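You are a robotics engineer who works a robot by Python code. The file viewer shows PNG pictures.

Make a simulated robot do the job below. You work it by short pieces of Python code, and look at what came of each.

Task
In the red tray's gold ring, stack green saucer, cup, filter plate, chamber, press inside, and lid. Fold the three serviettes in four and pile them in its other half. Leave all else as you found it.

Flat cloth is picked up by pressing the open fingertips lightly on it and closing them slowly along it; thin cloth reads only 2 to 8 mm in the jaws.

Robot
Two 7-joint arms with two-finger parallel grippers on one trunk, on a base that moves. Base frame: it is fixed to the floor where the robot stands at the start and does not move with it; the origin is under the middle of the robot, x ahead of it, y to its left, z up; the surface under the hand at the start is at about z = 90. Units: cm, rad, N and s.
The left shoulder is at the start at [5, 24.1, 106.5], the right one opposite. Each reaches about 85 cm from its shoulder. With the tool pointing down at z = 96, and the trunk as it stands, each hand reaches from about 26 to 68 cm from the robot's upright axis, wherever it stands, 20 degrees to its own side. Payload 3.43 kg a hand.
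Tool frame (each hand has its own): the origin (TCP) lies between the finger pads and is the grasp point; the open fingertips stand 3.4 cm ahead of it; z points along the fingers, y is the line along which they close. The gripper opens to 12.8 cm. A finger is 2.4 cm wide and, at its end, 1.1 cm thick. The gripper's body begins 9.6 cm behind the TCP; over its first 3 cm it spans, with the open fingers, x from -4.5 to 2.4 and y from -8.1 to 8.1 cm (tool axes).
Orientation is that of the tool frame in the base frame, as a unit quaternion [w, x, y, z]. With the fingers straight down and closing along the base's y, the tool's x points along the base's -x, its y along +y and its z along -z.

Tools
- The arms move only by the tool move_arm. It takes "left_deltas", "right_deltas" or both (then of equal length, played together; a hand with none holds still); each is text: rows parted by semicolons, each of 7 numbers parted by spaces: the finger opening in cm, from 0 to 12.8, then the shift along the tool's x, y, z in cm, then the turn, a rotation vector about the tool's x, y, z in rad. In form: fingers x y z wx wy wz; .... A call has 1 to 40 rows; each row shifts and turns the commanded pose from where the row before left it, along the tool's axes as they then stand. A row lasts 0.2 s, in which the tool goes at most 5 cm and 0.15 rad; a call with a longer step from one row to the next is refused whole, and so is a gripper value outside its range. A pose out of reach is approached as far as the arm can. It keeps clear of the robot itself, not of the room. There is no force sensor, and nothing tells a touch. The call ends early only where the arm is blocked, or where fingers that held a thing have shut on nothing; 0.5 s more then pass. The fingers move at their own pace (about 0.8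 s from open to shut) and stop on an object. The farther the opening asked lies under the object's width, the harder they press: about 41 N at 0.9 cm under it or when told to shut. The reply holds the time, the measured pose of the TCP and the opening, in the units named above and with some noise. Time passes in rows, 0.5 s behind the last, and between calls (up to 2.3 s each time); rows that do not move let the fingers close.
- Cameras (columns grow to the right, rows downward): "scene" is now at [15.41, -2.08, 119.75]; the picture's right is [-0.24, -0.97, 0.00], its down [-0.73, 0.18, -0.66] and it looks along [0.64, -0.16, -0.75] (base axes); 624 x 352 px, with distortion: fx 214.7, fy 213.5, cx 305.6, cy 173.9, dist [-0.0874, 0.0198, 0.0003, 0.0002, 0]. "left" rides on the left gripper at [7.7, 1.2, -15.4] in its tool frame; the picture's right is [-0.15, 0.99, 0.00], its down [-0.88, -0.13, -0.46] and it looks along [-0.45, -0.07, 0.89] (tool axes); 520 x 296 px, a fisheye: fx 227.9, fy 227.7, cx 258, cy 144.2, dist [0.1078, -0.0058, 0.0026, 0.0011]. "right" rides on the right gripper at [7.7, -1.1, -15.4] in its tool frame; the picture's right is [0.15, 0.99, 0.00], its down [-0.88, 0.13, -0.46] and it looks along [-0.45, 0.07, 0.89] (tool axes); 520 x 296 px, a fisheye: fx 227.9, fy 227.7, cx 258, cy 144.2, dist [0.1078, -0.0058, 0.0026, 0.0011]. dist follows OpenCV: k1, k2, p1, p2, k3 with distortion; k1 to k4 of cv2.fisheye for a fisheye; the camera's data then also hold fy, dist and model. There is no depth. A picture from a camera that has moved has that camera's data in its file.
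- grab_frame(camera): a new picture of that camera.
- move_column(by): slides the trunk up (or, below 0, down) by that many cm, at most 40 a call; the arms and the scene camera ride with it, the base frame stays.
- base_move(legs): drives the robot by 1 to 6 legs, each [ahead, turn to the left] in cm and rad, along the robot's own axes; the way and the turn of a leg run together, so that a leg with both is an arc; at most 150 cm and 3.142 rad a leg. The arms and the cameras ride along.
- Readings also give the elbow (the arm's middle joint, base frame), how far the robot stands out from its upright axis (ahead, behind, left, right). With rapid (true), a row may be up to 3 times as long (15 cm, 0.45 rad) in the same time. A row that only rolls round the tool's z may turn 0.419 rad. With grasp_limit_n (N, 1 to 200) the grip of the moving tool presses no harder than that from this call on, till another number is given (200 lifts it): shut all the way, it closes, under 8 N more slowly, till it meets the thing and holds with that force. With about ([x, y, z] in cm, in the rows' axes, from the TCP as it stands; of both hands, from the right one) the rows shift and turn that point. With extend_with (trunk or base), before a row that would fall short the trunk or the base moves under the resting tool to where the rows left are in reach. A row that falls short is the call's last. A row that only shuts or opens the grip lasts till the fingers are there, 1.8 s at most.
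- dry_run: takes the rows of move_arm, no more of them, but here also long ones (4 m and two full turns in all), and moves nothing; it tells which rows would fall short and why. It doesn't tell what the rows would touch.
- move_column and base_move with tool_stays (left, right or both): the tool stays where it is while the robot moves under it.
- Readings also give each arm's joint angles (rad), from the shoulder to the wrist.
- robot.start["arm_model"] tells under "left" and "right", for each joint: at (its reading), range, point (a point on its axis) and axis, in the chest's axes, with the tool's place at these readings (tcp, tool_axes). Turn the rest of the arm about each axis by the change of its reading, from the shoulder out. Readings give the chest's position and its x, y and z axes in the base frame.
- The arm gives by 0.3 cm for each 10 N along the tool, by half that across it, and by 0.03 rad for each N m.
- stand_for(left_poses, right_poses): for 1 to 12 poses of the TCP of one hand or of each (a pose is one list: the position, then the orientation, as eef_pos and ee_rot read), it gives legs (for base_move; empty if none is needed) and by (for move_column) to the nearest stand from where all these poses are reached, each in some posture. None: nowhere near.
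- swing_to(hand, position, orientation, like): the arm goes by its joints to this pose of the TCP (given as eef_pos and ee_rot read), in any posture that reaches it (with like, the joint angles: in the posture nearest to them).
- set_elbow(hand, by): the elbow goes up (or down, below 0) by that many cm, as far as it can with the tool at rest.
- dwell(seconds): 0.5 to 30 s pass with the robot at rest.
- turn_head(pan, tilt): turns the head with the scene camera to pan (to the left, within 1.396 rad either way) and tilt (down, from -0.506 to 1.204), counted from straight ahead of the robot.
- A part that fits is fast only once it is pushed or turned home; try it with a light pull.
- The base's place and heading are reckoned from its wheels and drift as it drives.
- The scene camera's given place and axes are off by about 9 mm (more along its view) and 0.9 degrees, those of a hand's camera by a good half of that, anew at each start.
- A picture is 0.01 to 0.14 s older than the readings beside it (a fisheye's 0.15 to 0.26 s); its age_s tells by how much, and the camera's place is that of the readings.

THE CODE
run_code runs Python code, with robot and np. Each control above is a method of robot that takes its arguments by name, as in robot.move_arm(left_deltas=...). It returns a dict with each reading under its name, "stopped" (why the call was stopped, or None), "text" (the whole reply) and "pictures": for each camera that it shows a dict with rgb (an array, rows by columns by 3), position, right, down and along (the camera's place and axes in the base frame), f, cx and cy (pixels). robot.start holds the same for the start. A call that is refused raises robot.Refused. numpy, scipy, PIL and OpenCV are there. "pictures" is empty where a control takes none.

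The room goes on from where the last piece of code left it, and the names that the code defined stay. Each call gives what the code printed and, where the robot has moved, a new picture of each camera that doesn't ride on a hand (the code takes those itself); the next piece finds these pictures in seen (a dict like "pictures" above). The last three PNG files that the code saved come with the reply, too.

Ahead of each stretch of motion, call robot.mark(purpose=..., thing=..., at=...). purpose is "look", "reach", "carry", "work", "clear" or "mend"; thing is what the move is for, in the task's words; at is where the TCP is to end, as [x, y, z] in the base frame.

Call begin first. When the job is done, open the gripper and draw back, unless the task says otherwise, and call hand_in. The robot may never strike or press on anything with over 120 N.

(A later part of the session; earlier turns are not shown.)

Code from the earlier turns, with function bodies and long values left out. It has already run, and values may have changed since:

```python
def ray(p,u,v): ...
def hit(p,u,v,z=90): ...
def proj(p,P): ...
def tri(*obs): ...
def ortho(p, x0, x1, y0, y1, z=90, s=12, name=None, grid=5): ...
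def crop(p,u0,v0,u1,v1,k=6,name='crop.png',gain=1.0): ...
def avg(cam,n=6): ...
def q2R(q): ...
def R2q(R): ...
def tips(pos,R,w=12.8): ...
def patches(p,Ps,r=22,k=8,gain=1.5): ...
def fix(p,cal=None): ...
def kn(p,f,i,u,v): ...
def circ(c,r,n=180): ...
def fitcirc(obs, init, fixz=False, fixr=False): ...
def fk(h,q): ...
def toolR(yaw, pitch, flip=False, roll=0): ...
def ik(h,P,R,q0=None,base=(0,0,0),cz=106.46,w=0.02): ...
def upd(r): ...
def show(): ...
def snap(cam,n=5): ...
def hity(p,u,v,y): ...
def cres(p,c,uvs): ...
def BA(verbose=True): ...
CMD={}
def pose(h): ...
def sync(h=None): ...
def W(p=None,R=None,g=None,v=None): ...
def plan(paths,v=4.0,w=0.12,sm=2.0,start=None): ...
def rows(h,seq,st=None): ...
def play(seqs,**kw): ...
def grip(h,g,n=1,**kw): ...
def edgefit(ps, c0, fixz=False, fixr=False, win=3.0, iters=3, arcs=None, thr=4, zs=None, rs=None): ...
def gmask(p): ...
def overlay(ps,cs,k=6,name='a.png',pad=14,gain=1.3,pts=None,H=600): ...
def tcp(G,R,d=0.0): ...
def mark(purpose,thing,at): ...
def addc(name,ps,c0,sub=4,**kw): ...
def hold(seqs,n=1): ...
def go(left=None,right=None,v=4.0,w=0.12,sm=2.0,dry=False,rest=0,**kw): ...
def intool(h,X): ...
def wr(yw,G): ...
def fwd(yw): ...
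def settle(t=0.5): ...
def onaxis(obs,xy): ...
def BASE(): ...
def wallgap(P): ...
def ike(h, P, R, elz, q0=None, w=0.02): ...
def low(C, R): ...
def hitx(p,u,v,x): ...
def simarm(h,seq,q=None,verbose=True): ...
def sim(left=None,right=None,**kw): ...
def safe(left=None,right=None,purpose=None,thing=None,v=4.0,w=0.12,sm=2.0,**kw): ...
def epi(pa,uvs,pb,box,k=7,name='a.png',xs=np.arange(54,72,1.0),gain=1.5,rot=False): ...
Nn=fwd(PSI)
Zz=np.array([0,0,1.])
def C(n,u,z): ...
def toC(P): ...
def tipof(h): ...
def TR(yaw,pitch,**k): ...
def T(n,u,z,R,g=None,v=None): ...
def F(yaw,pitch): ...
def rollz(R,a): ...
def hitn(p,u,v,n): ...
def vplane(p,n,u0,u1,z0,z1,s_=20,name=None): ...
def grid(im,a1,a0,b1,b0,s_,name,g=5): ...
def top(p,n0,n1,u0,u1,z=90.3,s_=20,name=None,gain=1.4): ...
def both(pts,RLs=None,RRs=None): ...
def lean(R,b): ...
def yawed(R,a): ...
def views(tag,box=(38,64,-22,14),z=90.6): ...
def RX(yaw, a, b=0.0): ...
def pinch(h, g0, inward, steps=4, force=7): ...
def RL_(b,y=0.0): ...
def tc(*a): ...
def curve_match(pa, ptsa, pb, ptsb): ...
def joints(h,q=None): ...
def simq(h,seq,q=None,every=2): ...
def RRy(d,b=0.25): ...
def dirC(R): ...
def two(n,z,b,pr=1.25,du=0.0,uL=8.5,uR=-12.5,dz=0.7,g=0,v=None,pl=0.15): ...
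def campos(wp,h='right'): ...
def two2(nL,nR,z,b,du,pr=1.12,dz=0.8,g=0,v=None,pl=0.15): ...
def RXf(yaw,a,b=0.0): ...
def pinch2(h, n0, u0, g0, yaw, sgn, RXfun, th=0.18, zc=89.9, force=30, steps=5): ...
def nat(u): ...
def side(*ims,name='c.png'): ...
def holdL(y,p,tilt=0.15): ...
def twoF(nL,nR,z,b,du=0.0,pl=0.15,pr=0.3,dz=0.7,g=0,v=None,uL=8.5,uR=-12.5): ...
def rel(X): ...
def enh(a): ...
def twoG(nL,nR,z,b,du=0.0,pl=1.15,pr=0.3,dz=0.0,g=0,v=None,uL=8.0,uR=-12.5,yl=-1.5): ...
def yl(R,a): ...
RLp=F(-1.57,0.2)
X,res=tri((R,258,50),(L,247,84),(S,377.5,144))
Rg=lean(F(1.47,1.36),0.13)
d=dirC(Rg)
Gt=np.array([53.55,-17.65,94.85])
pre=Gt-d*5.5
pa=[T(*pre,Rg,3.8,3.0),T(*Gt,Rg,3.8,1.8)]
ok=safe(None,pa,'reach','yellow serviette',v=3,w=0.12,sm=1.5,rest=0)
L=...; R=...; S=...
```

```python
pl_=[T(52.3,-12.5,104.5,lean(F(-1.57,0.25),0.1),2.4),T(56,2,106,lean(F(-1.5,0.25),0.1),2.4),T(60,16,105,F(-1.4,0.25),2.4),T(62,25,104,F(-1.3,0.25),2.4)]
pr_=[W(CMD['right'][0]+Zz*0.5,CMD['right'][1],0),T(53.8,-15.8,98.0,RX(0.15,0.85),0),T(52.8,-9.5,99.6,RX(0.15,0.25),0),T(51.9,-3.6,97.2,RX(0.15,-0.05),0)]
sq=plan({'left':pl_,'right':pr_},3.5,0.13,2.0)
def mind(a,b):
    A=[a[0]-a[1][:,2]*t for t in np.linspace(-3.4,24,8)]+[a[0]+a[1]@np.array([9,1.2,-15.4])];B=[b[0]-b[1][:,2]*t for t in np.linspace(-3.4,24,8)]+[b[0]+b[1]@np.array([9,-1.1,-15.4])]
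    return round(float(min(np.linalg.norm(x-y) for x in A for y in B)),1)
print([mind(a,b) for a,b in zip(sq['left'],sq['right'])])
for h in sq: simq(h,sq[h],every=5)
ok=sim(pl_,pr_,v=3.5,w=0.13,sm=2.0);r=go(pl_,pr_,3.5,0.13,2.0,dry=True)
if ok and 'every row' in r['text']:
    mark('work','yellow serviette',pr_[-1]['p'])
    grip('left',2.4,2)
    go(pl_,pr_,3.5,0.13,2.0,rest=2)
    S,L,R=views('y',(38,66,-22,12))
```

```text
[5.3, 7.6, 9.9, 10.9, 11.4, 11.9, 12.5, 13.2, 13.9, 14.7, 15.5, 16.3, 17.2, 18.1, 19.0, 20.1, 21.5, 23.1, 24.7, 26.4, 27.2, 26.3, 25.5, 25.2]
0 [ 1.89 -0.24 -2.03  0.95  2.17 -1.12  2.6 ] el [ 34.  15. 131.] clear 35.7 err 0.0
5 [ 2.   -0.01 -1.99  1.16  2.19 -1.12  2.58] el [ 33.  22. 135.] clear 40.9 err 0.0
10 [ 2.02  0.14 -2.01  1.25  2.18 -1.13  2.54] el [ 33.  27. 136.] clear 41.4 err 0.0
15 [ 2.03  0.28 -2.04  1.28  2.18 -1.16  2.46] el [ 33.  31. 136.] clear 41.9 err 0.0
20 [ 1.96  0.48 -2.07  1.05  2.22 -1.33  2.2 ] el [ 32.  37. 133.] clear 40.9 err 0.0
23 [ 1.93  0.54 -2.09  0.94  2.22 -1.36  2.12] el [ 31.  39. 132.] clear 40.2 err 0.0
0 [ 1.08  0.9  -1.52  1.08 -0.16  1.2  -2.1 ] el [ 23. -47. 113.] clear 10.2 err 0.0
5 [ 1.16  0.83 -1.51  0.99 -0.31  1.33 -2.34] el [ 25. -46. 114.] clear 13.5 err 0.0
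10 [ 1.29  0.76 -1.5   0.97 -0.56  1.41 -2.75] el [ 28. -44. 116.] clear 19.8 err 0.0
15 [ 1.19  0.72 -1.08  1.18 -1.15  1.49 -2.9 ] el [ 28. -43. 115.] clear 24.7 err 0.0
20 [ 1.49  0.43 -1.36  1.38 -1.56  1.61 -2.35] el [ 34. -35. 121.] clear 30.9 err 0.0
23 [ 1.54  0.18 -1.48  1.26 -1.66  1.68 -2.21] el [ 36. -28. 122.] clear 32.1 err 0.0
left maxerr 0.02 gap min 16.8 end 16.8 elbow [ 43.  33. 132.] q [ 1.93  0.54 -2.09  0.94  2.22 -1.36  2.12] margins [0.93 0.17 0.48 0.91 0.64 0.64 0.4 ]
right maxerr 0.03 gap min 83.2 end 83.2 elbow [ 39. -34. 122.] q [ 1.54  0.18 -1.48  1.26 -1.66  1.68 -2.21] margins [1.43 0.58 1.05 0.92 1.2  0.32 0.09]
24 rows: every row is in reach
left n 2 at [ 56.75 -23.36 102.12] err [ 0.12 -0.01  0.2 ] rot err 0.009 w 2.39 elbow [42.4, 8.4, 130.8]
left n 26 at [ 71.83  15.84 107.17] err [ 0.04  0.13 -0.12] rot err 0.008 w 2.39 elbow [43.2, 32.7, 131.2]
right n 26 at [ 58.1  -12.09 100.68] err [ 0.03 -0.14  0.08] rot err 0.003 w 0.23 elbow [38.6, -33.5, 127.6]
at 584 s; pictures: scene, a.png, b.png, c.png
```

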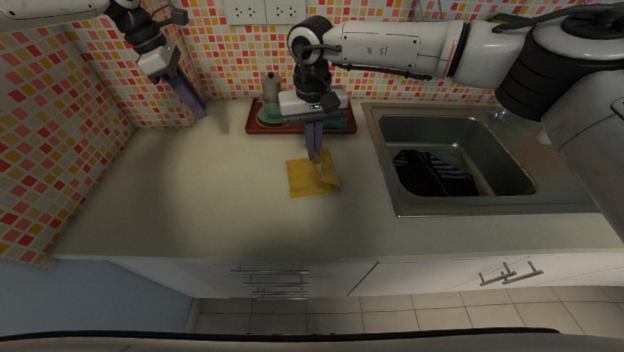

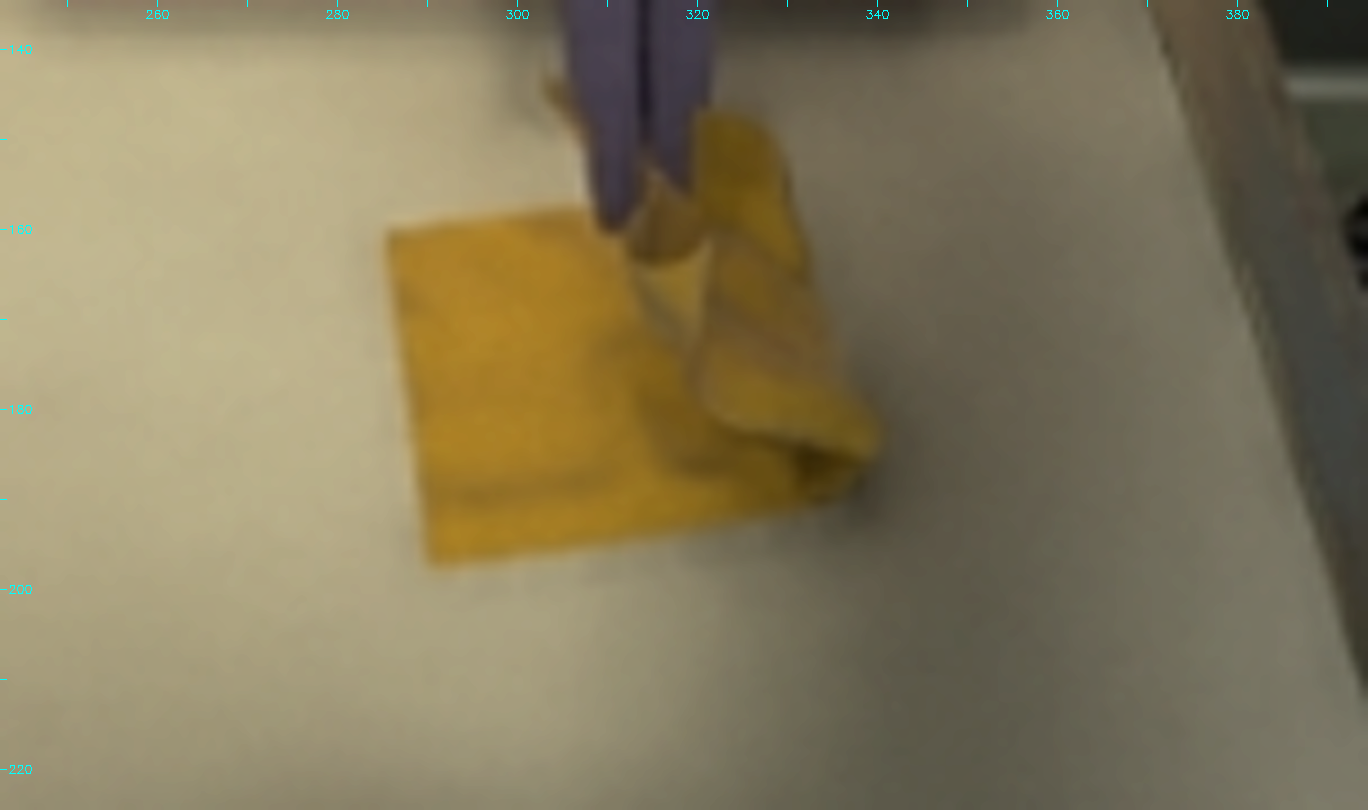

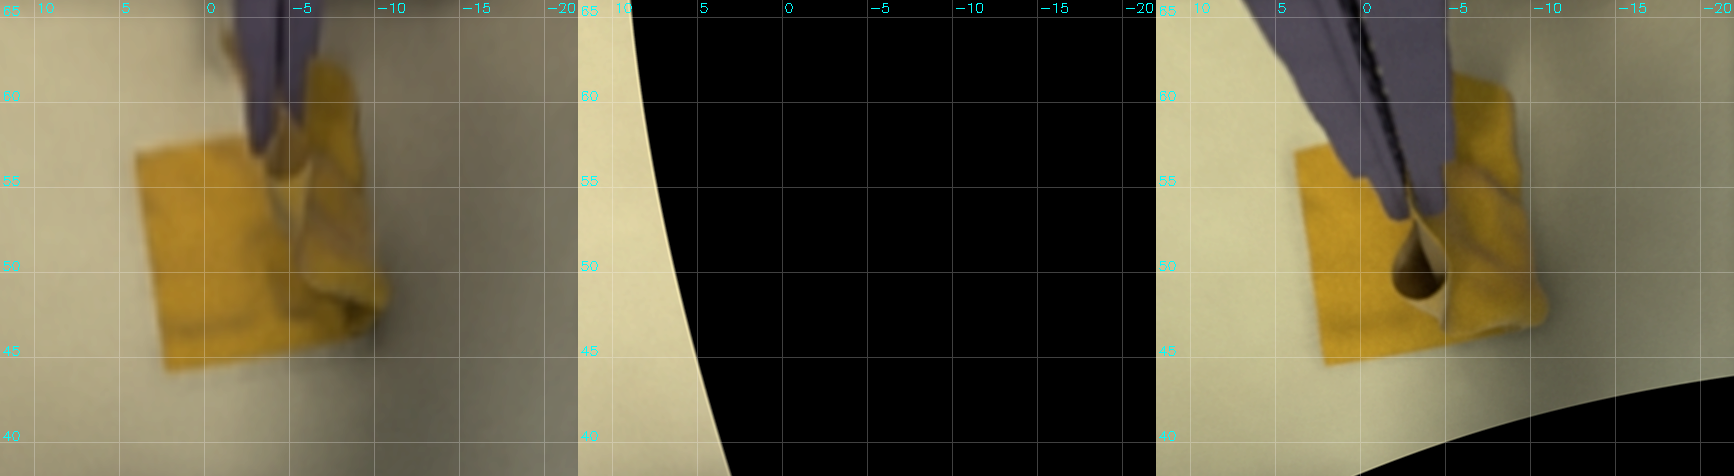

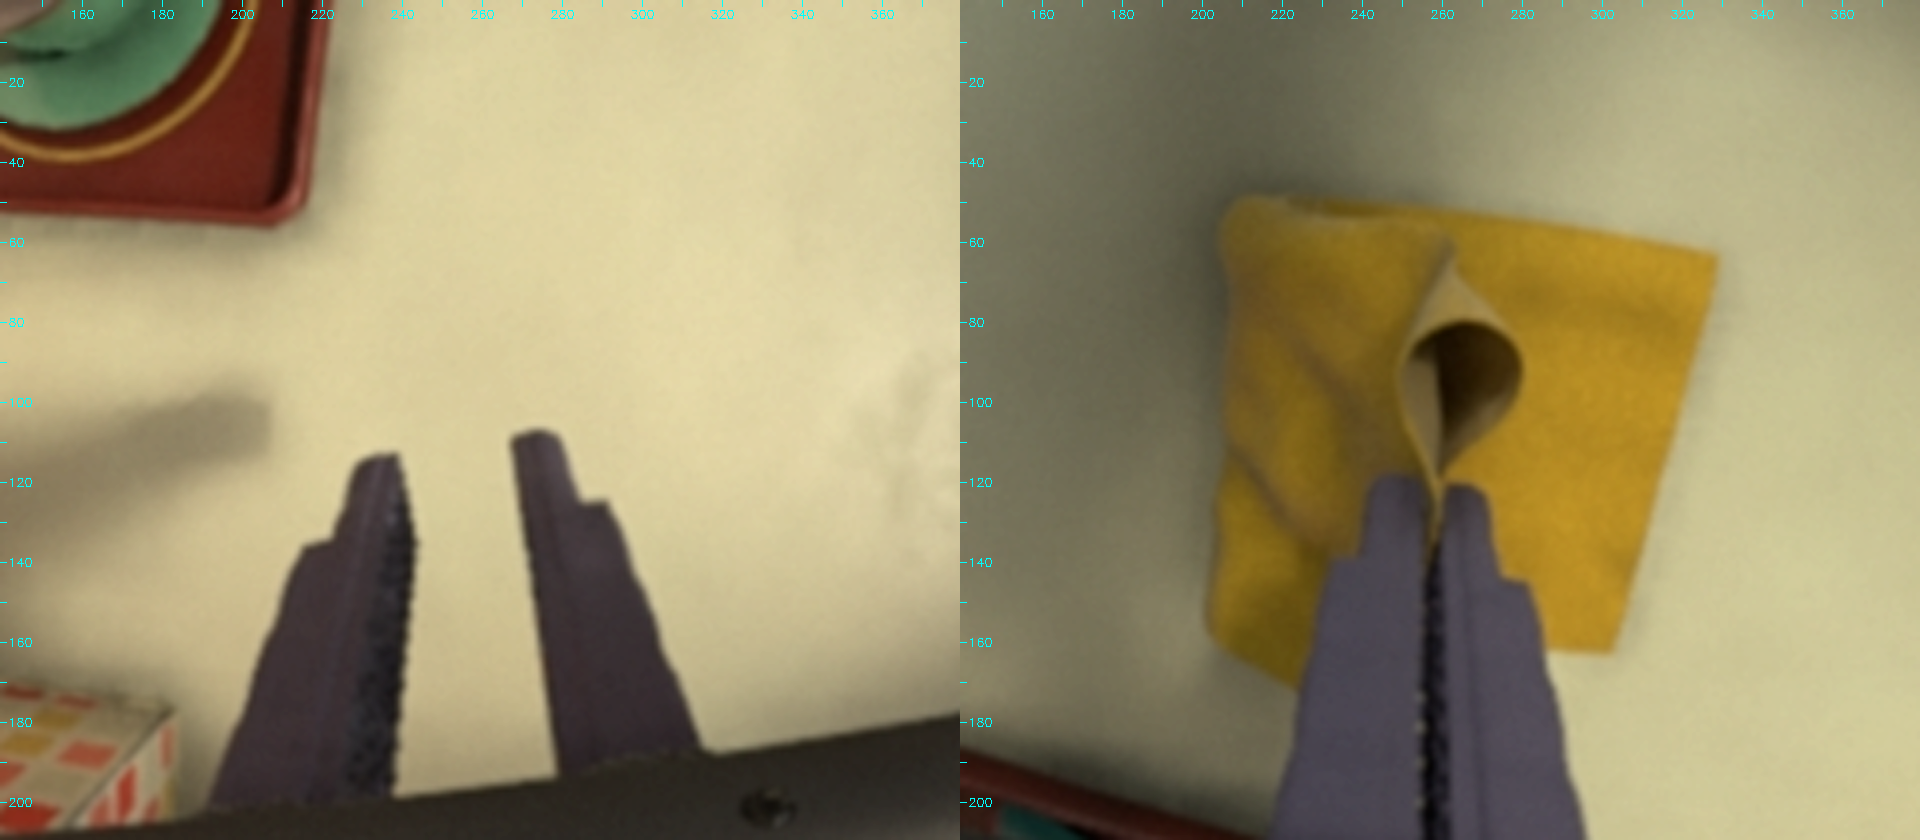

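```python
pa=[T(51.0,-1.7,94.6,RX(0.14,-0.2),0),T(50.6,-1.0,92.5,RX(0.14,-0.32),0)]
simq('right',plan({'right':pa},1.8,0.1,1.5)['right'],every=3)
print(safe(None,pa,'work','yellow serviette',v=1.8,w=0.1,sm=1.5,rest=1))
S,L,R=views('y',(38,66,-22,12))
```

```text
0 [ 1.73  0.14 -1.8   1.25 -1.4   1.49 -2.21] el [ 36. -27. 128.] clear 33.7 err 0.0
3 [ 1.69 -0.1  -1.91  1.09 -1.46  1.57 -2.13] el [ 36. -19. 126.] clear 28.9 err 0.0
4 [ 1.67 -0.13 -1.92  1.06 -1.47  1.58 -2.12] el [ 35. -18. 125.] clear 28.1 err 0.0
right maxerr 0.02 gap min 73.6 end 73.6 elbow [ 40. -24. 125.] q [ 1.67 -0.13 -1.92  1.06 -1.47  1.58 -2.12] margins [1.23 0.27 0.64 1.02 1.4  0.43 0.79]
5 rows: every row is in reach
right n 6 at [57.17 -8.42 95.78] err [ 0.04 -0.12  0.05] rot err 0.008 w 0.23 elbow [39.7, -24.4, 125.4]
True
at 586 s; pictures: scene, a.png, b.png, c.png
```

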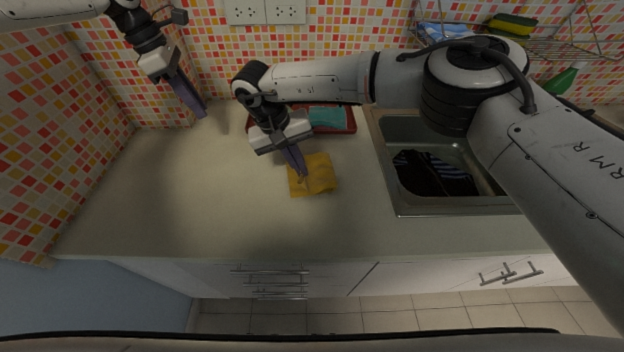

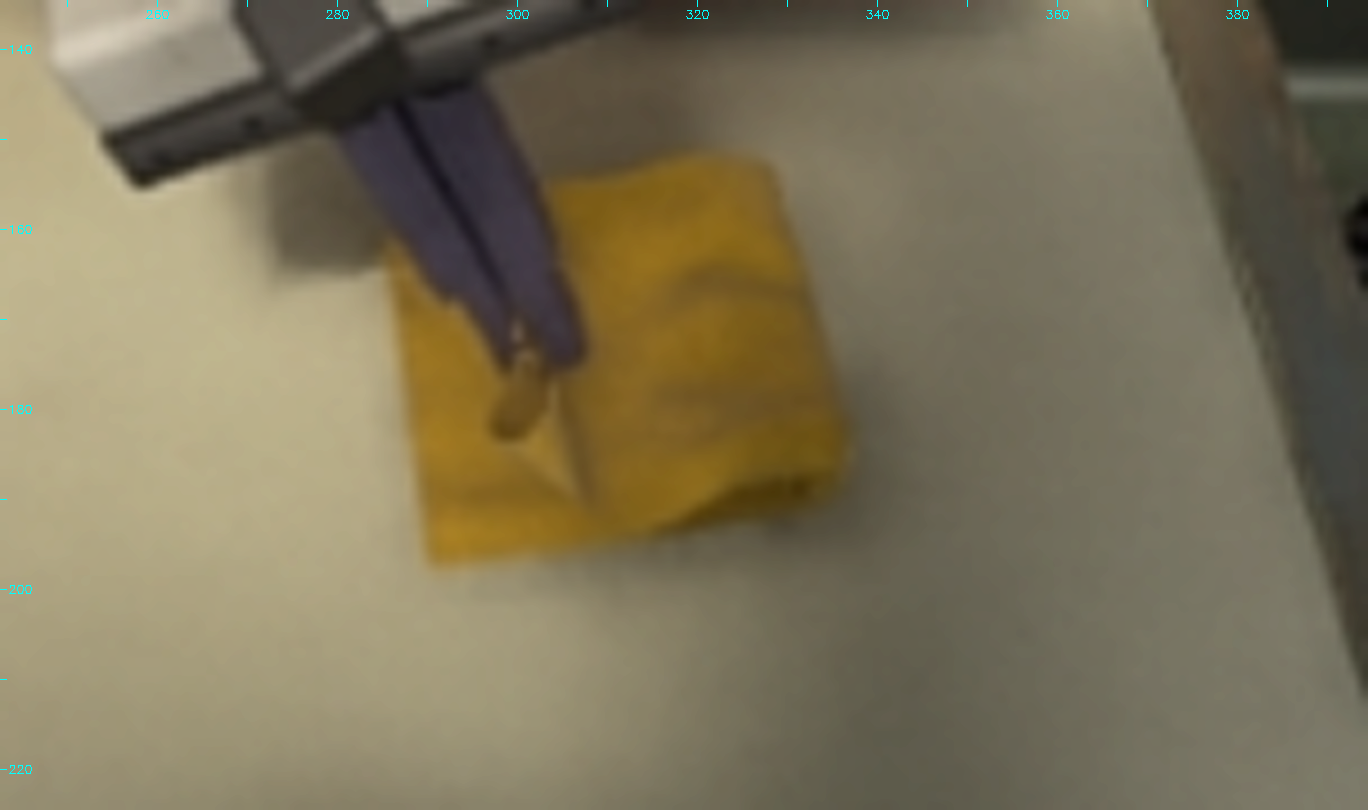

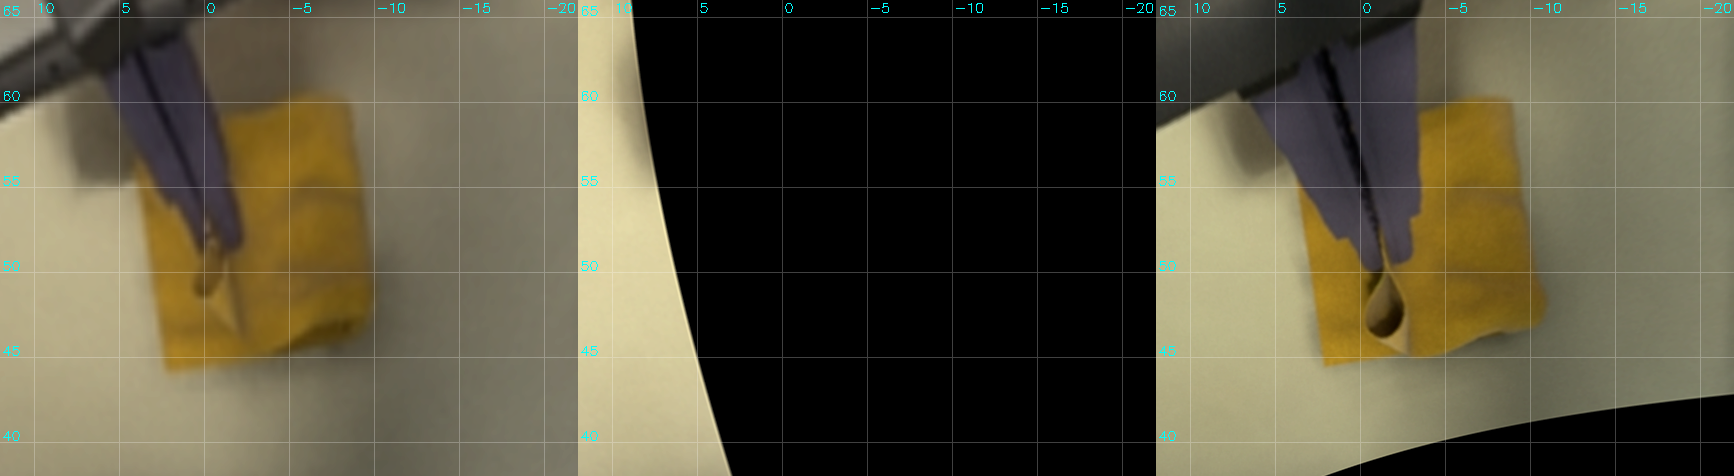

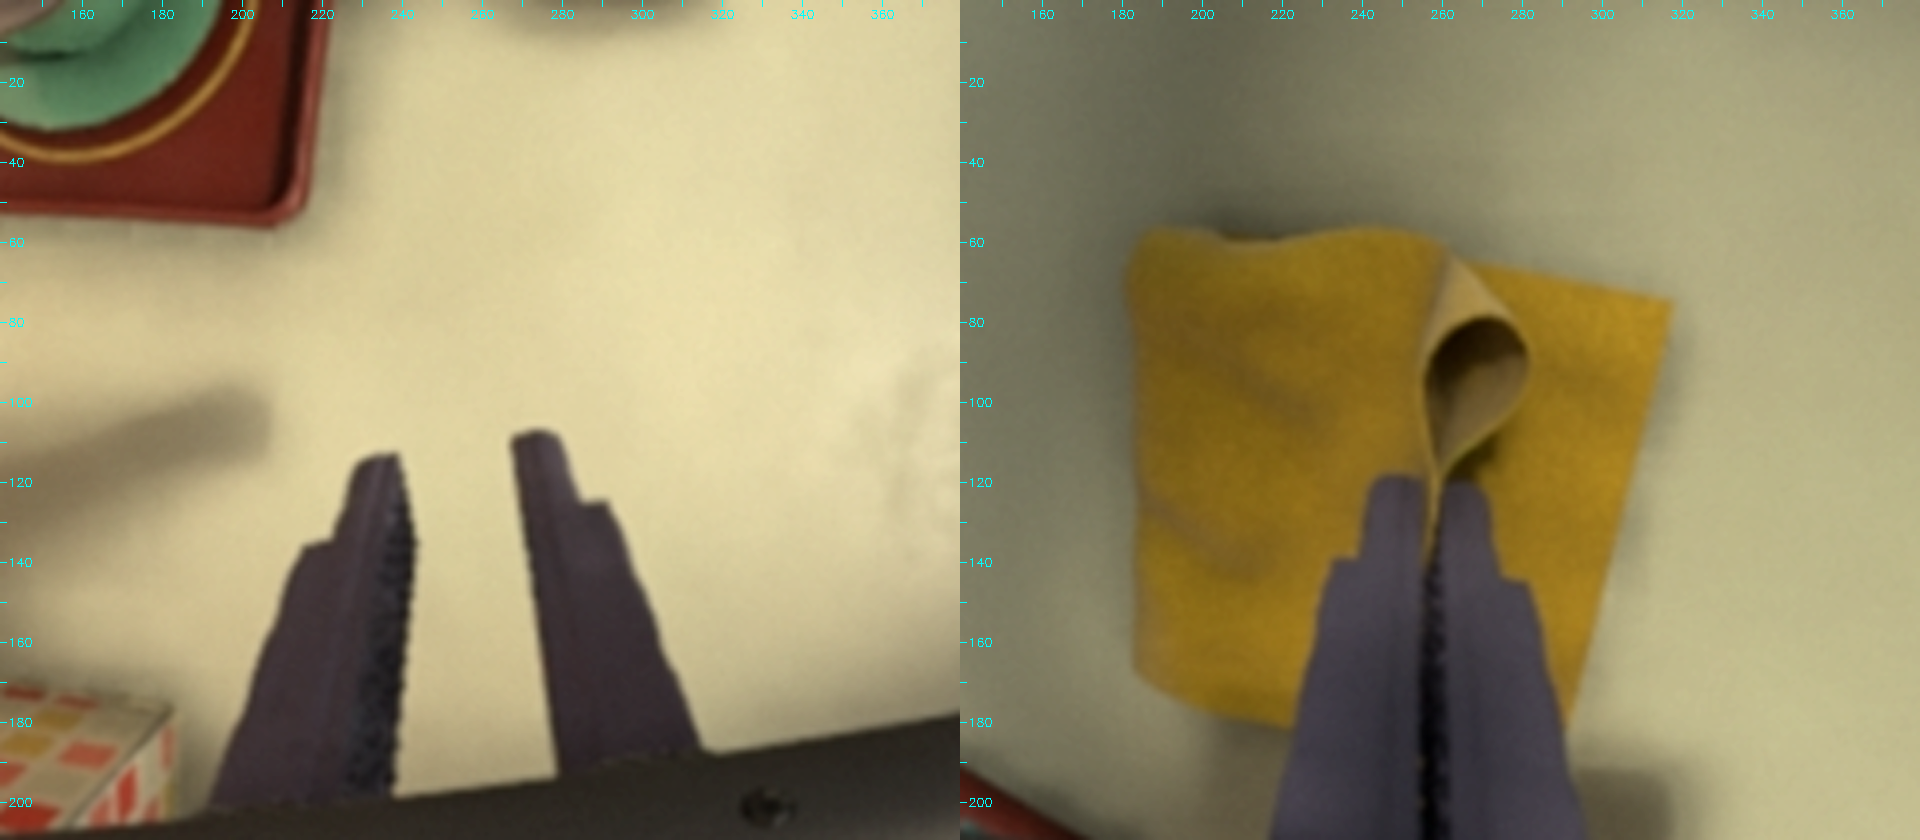

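```python
mark('clear','yellow serviette',C(50.3,2,100))
Re=CMD['right'][1]
play({'right':[(CMD['right'][0],Re,2.0),(tcp(C(50.5,-0.3,92.8),Re),Re,2.0)]})
pa=[T(50.3,1.3,93.6,Re,2.0,1.6),T(50.3,2.2,97.3,RX(0.14,-0.22),2.0),T(52,-3.5,99,RX(0.14,-0.1),4.0),T(52.8,-8.3,96.5,RX(0.14,0),4.0)]
print(safe(None,pa,'reach','yellow serviette',v=3,w=0.12,sm=1.6,rest=1))
S,L,R=views('y',(38,66,-22,12))
```

```text
right n 2 at [57.07 -7.66 96.03] err [-0.05 -0.07  0.  ] rot err 0.006 w 2.01 elbow [39.7, -23.8, 125.4]
right maxerr 0.02 gap min 72.1 end 87.6 elbow [ 37. -38. 127.] q [ 1.71  0.32 -1.78  1.34 -1.4   1.45 -2.29] margins [1.21 0.22 0.65 0.97 1.4  0.4  0.71]
9 rows: every row is in reach
right n 10 at [ 58.3  -17.03  99.96] err [-0.04 -0.13  0.06] rot err 0.005 w 4.03 elbow [37.2, -38.2, 126.7]
True
at 589 s; pictures: scene, a.png, b.png, c.png
```

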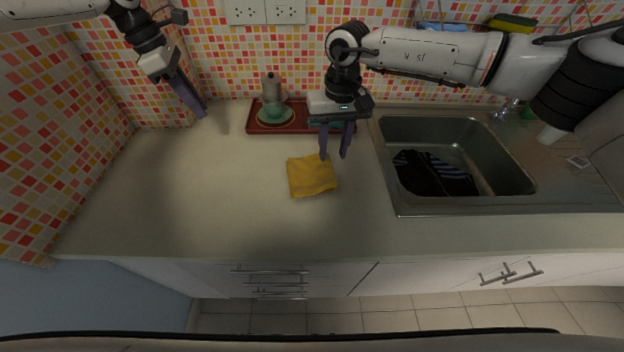

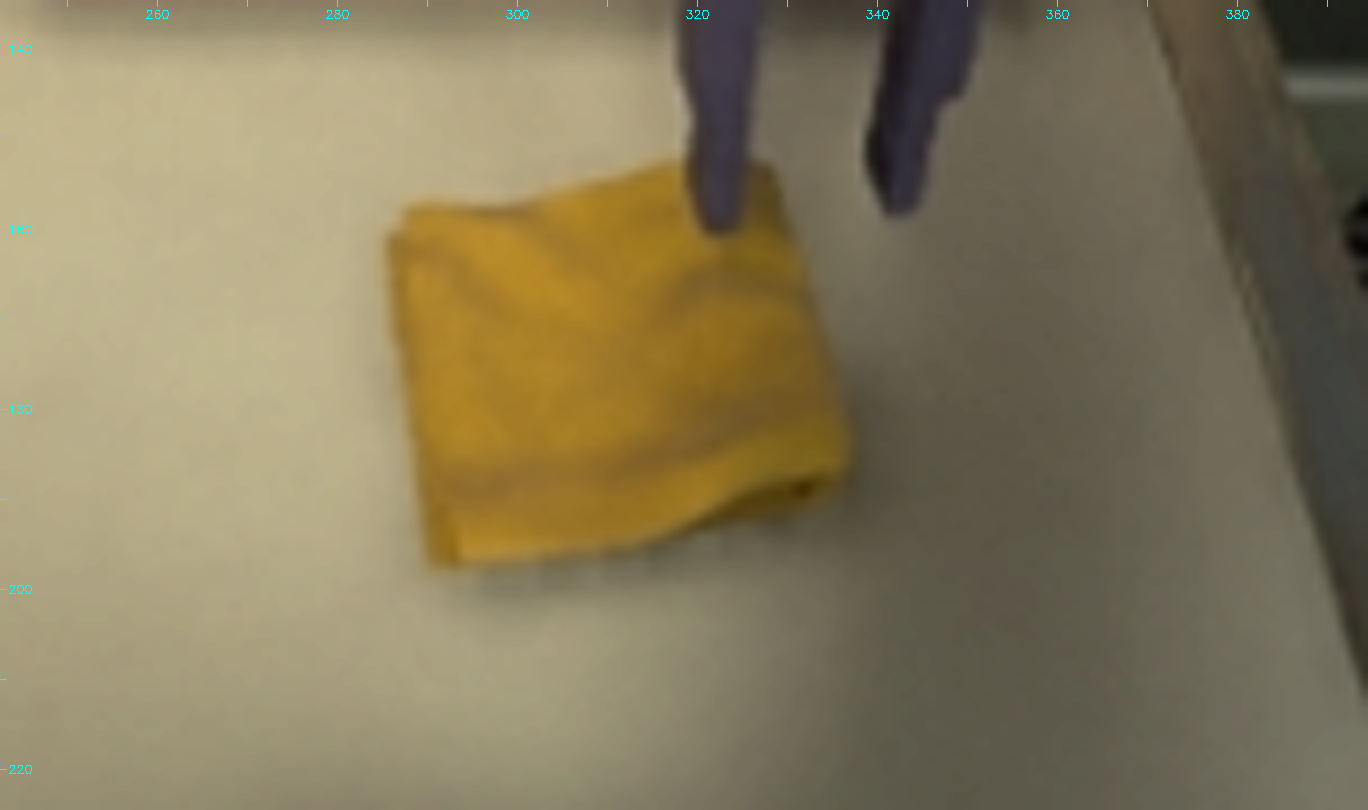

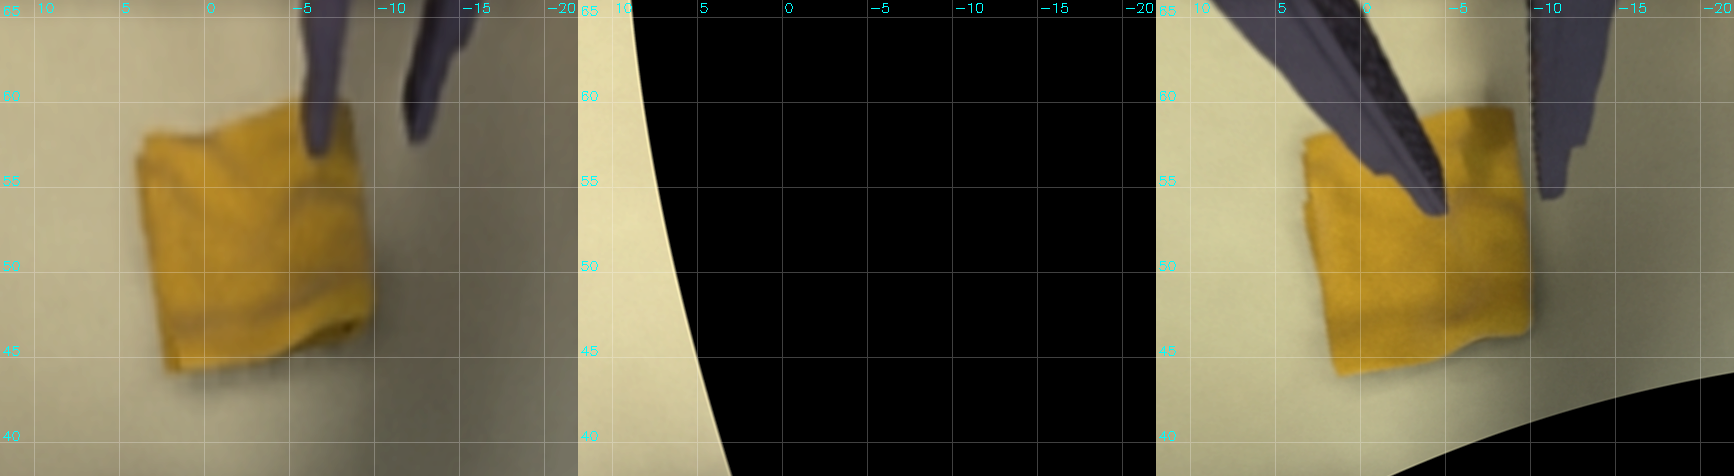

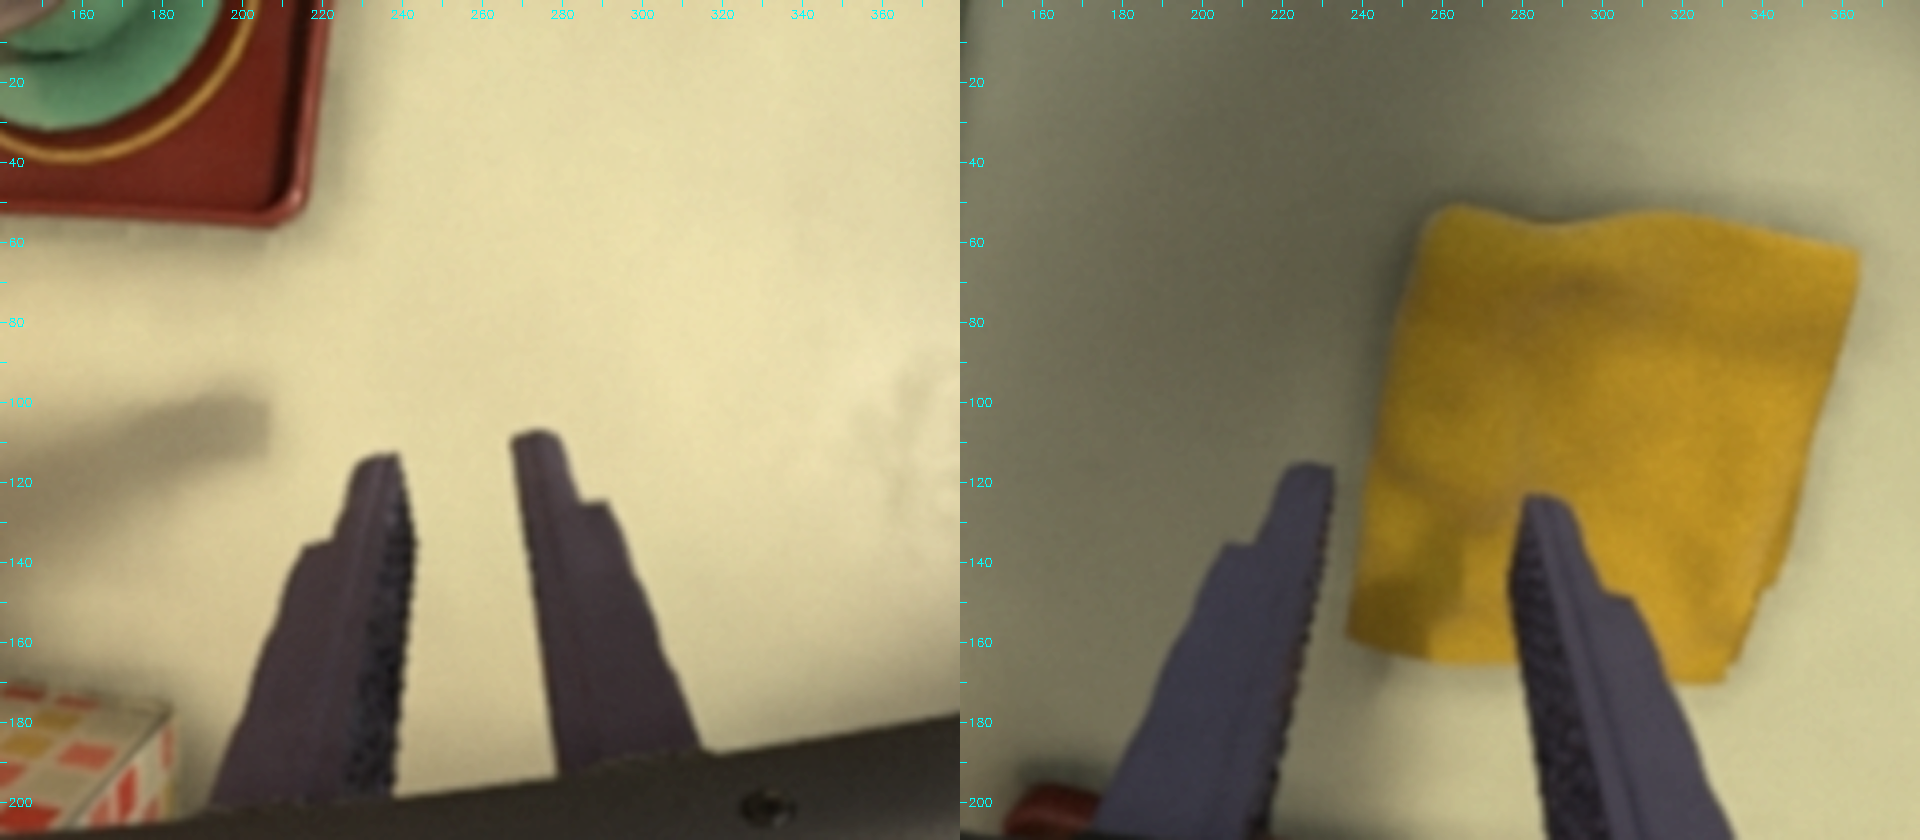

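```python
print(tipof('right'), tipof('left'))
views('y0',(35,90,-25,25))
```

```text
[ 58.30683382 -17.03676582  96.5600136 ] [ 71.92310596  14.96122624 103.90926266]
at 589 s; pictures: a.png, b.png, c.png
```

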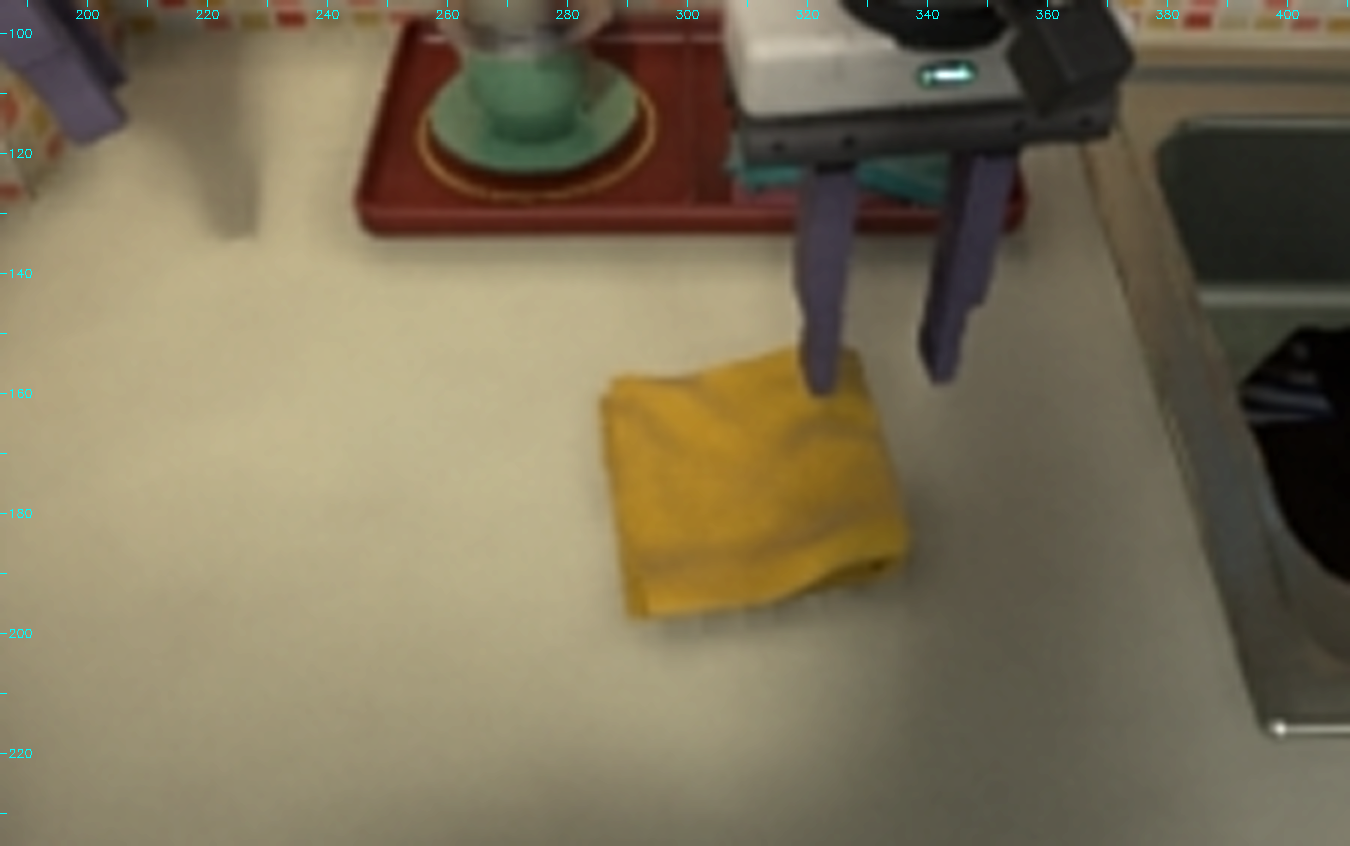

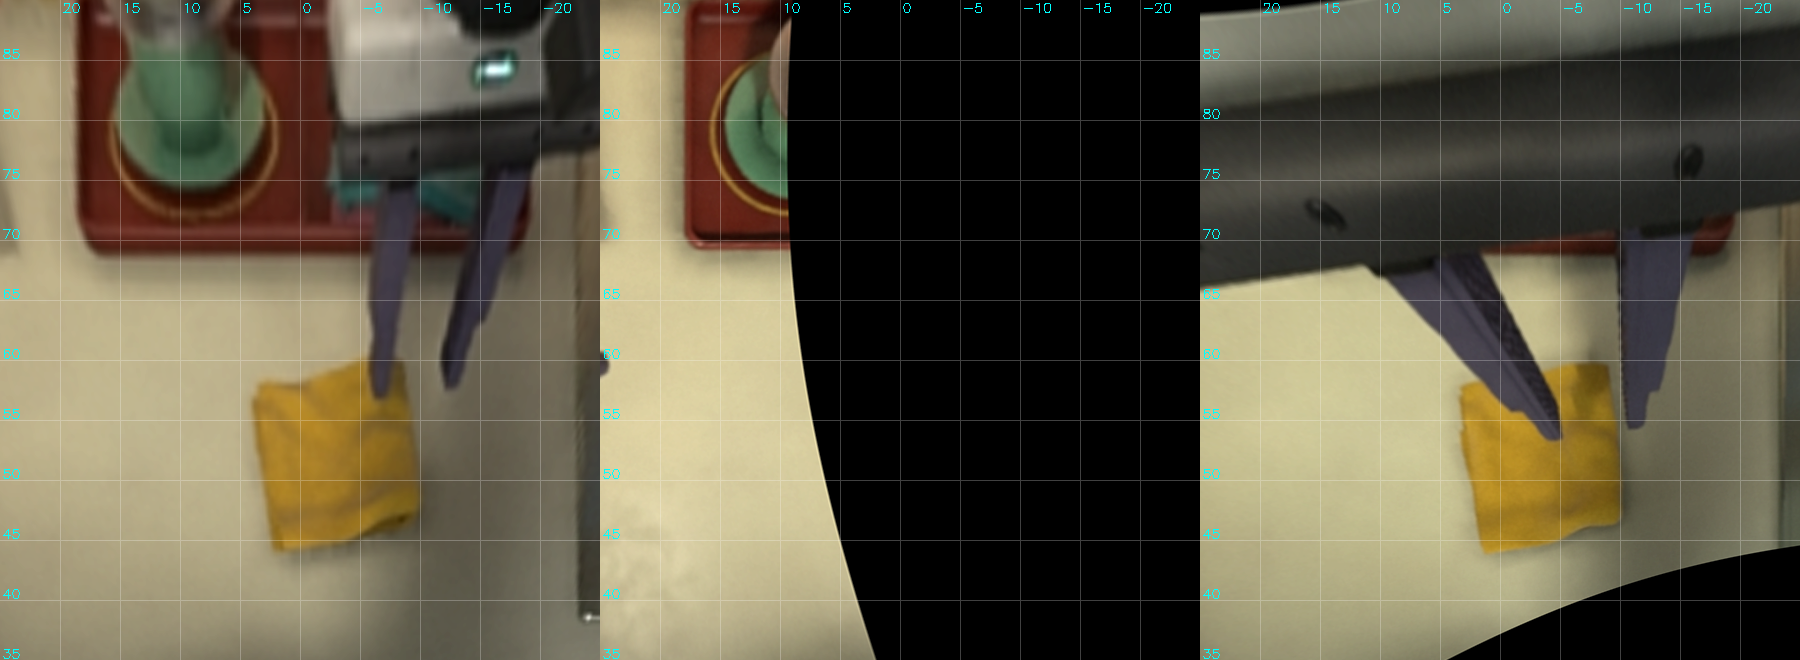

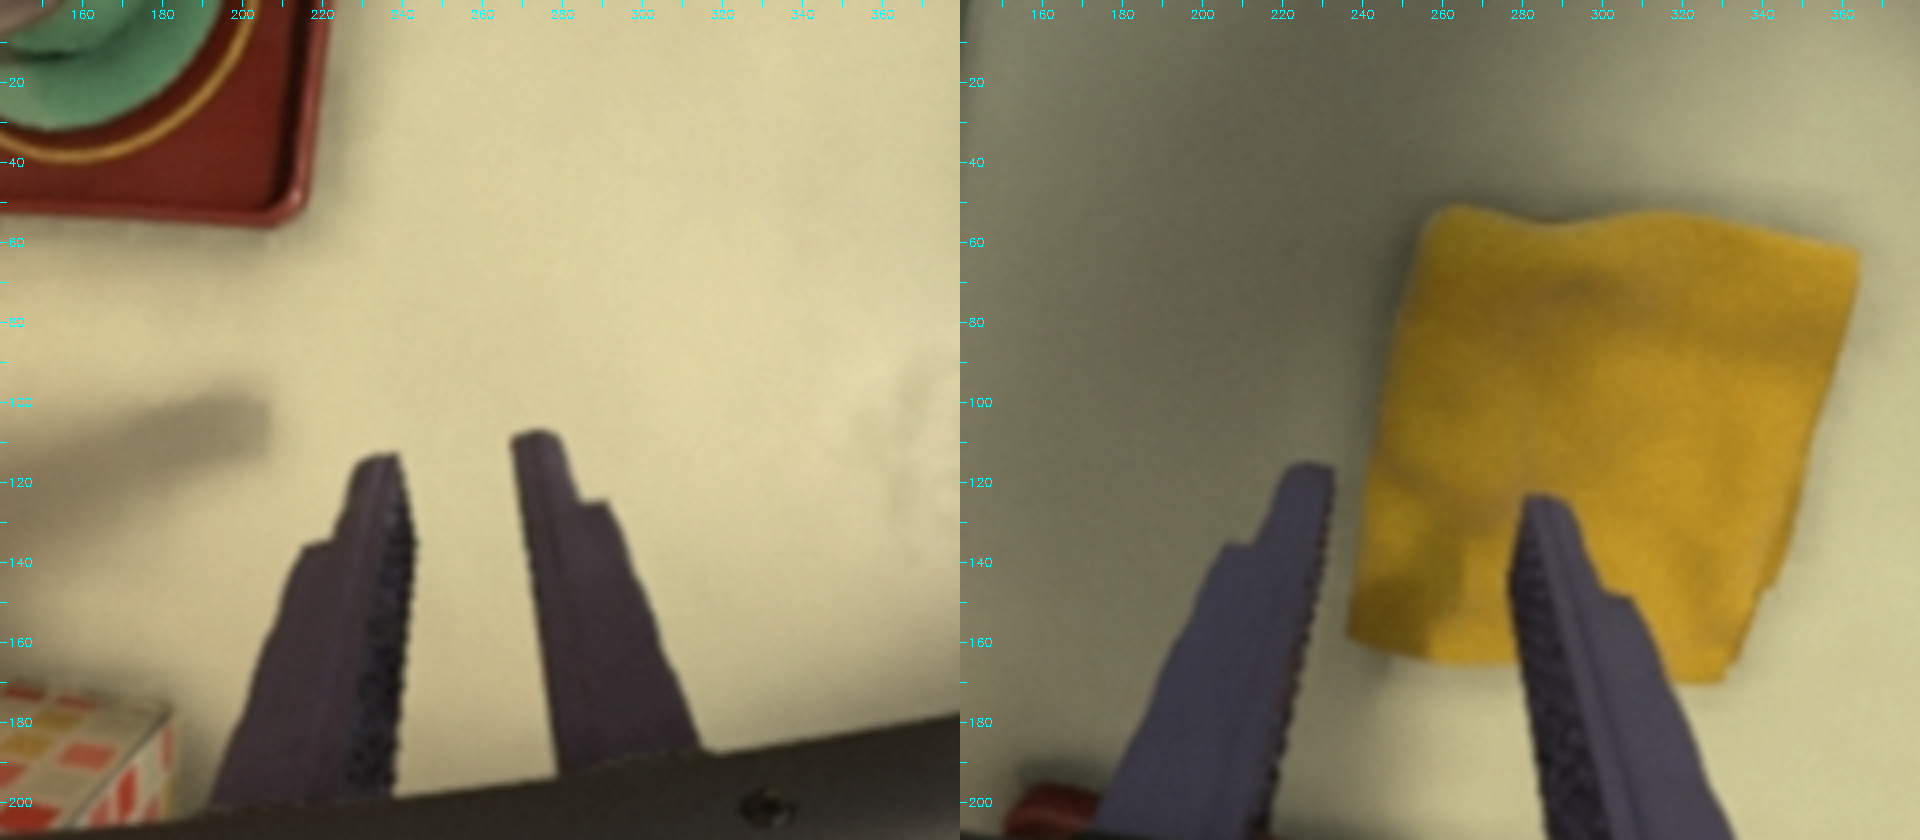

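```python
R0=RX(0.13,0)
ok=safe(right=[T(52.8,-8.2,92,R0,4.0),T(52.8,-8.2,90.2,R0,4.0,v=1.2)],purpose='reach',thing='yellow serviette',rest=1)
print(ok,toC(tipof('right')))
S,L,R=views('y1',(35,70,-22,12))
```

```text
right maxerr 0.01 gap min 87.1 end 87.1 elbow [ 38. -38. 124.] q [ 1.61  0.31 -1.82  1.32 -1.48  1.35 -2.28] margins [1.27 0.71 0.75 1.18 1.39 0.57 0.71]
5 rows: every row is in reach
right n 6 at [ 58.39 -16.89  93.65] err [ 0.04 -0.09  0.05] rot err 0.007 w 4.03 elbow [37.7, -37.6, 123.9]
True [52.85810158 -8.28929556 90.2500136 ]
at 591 s; pictures: scene, a.png, b.png, c.png
```

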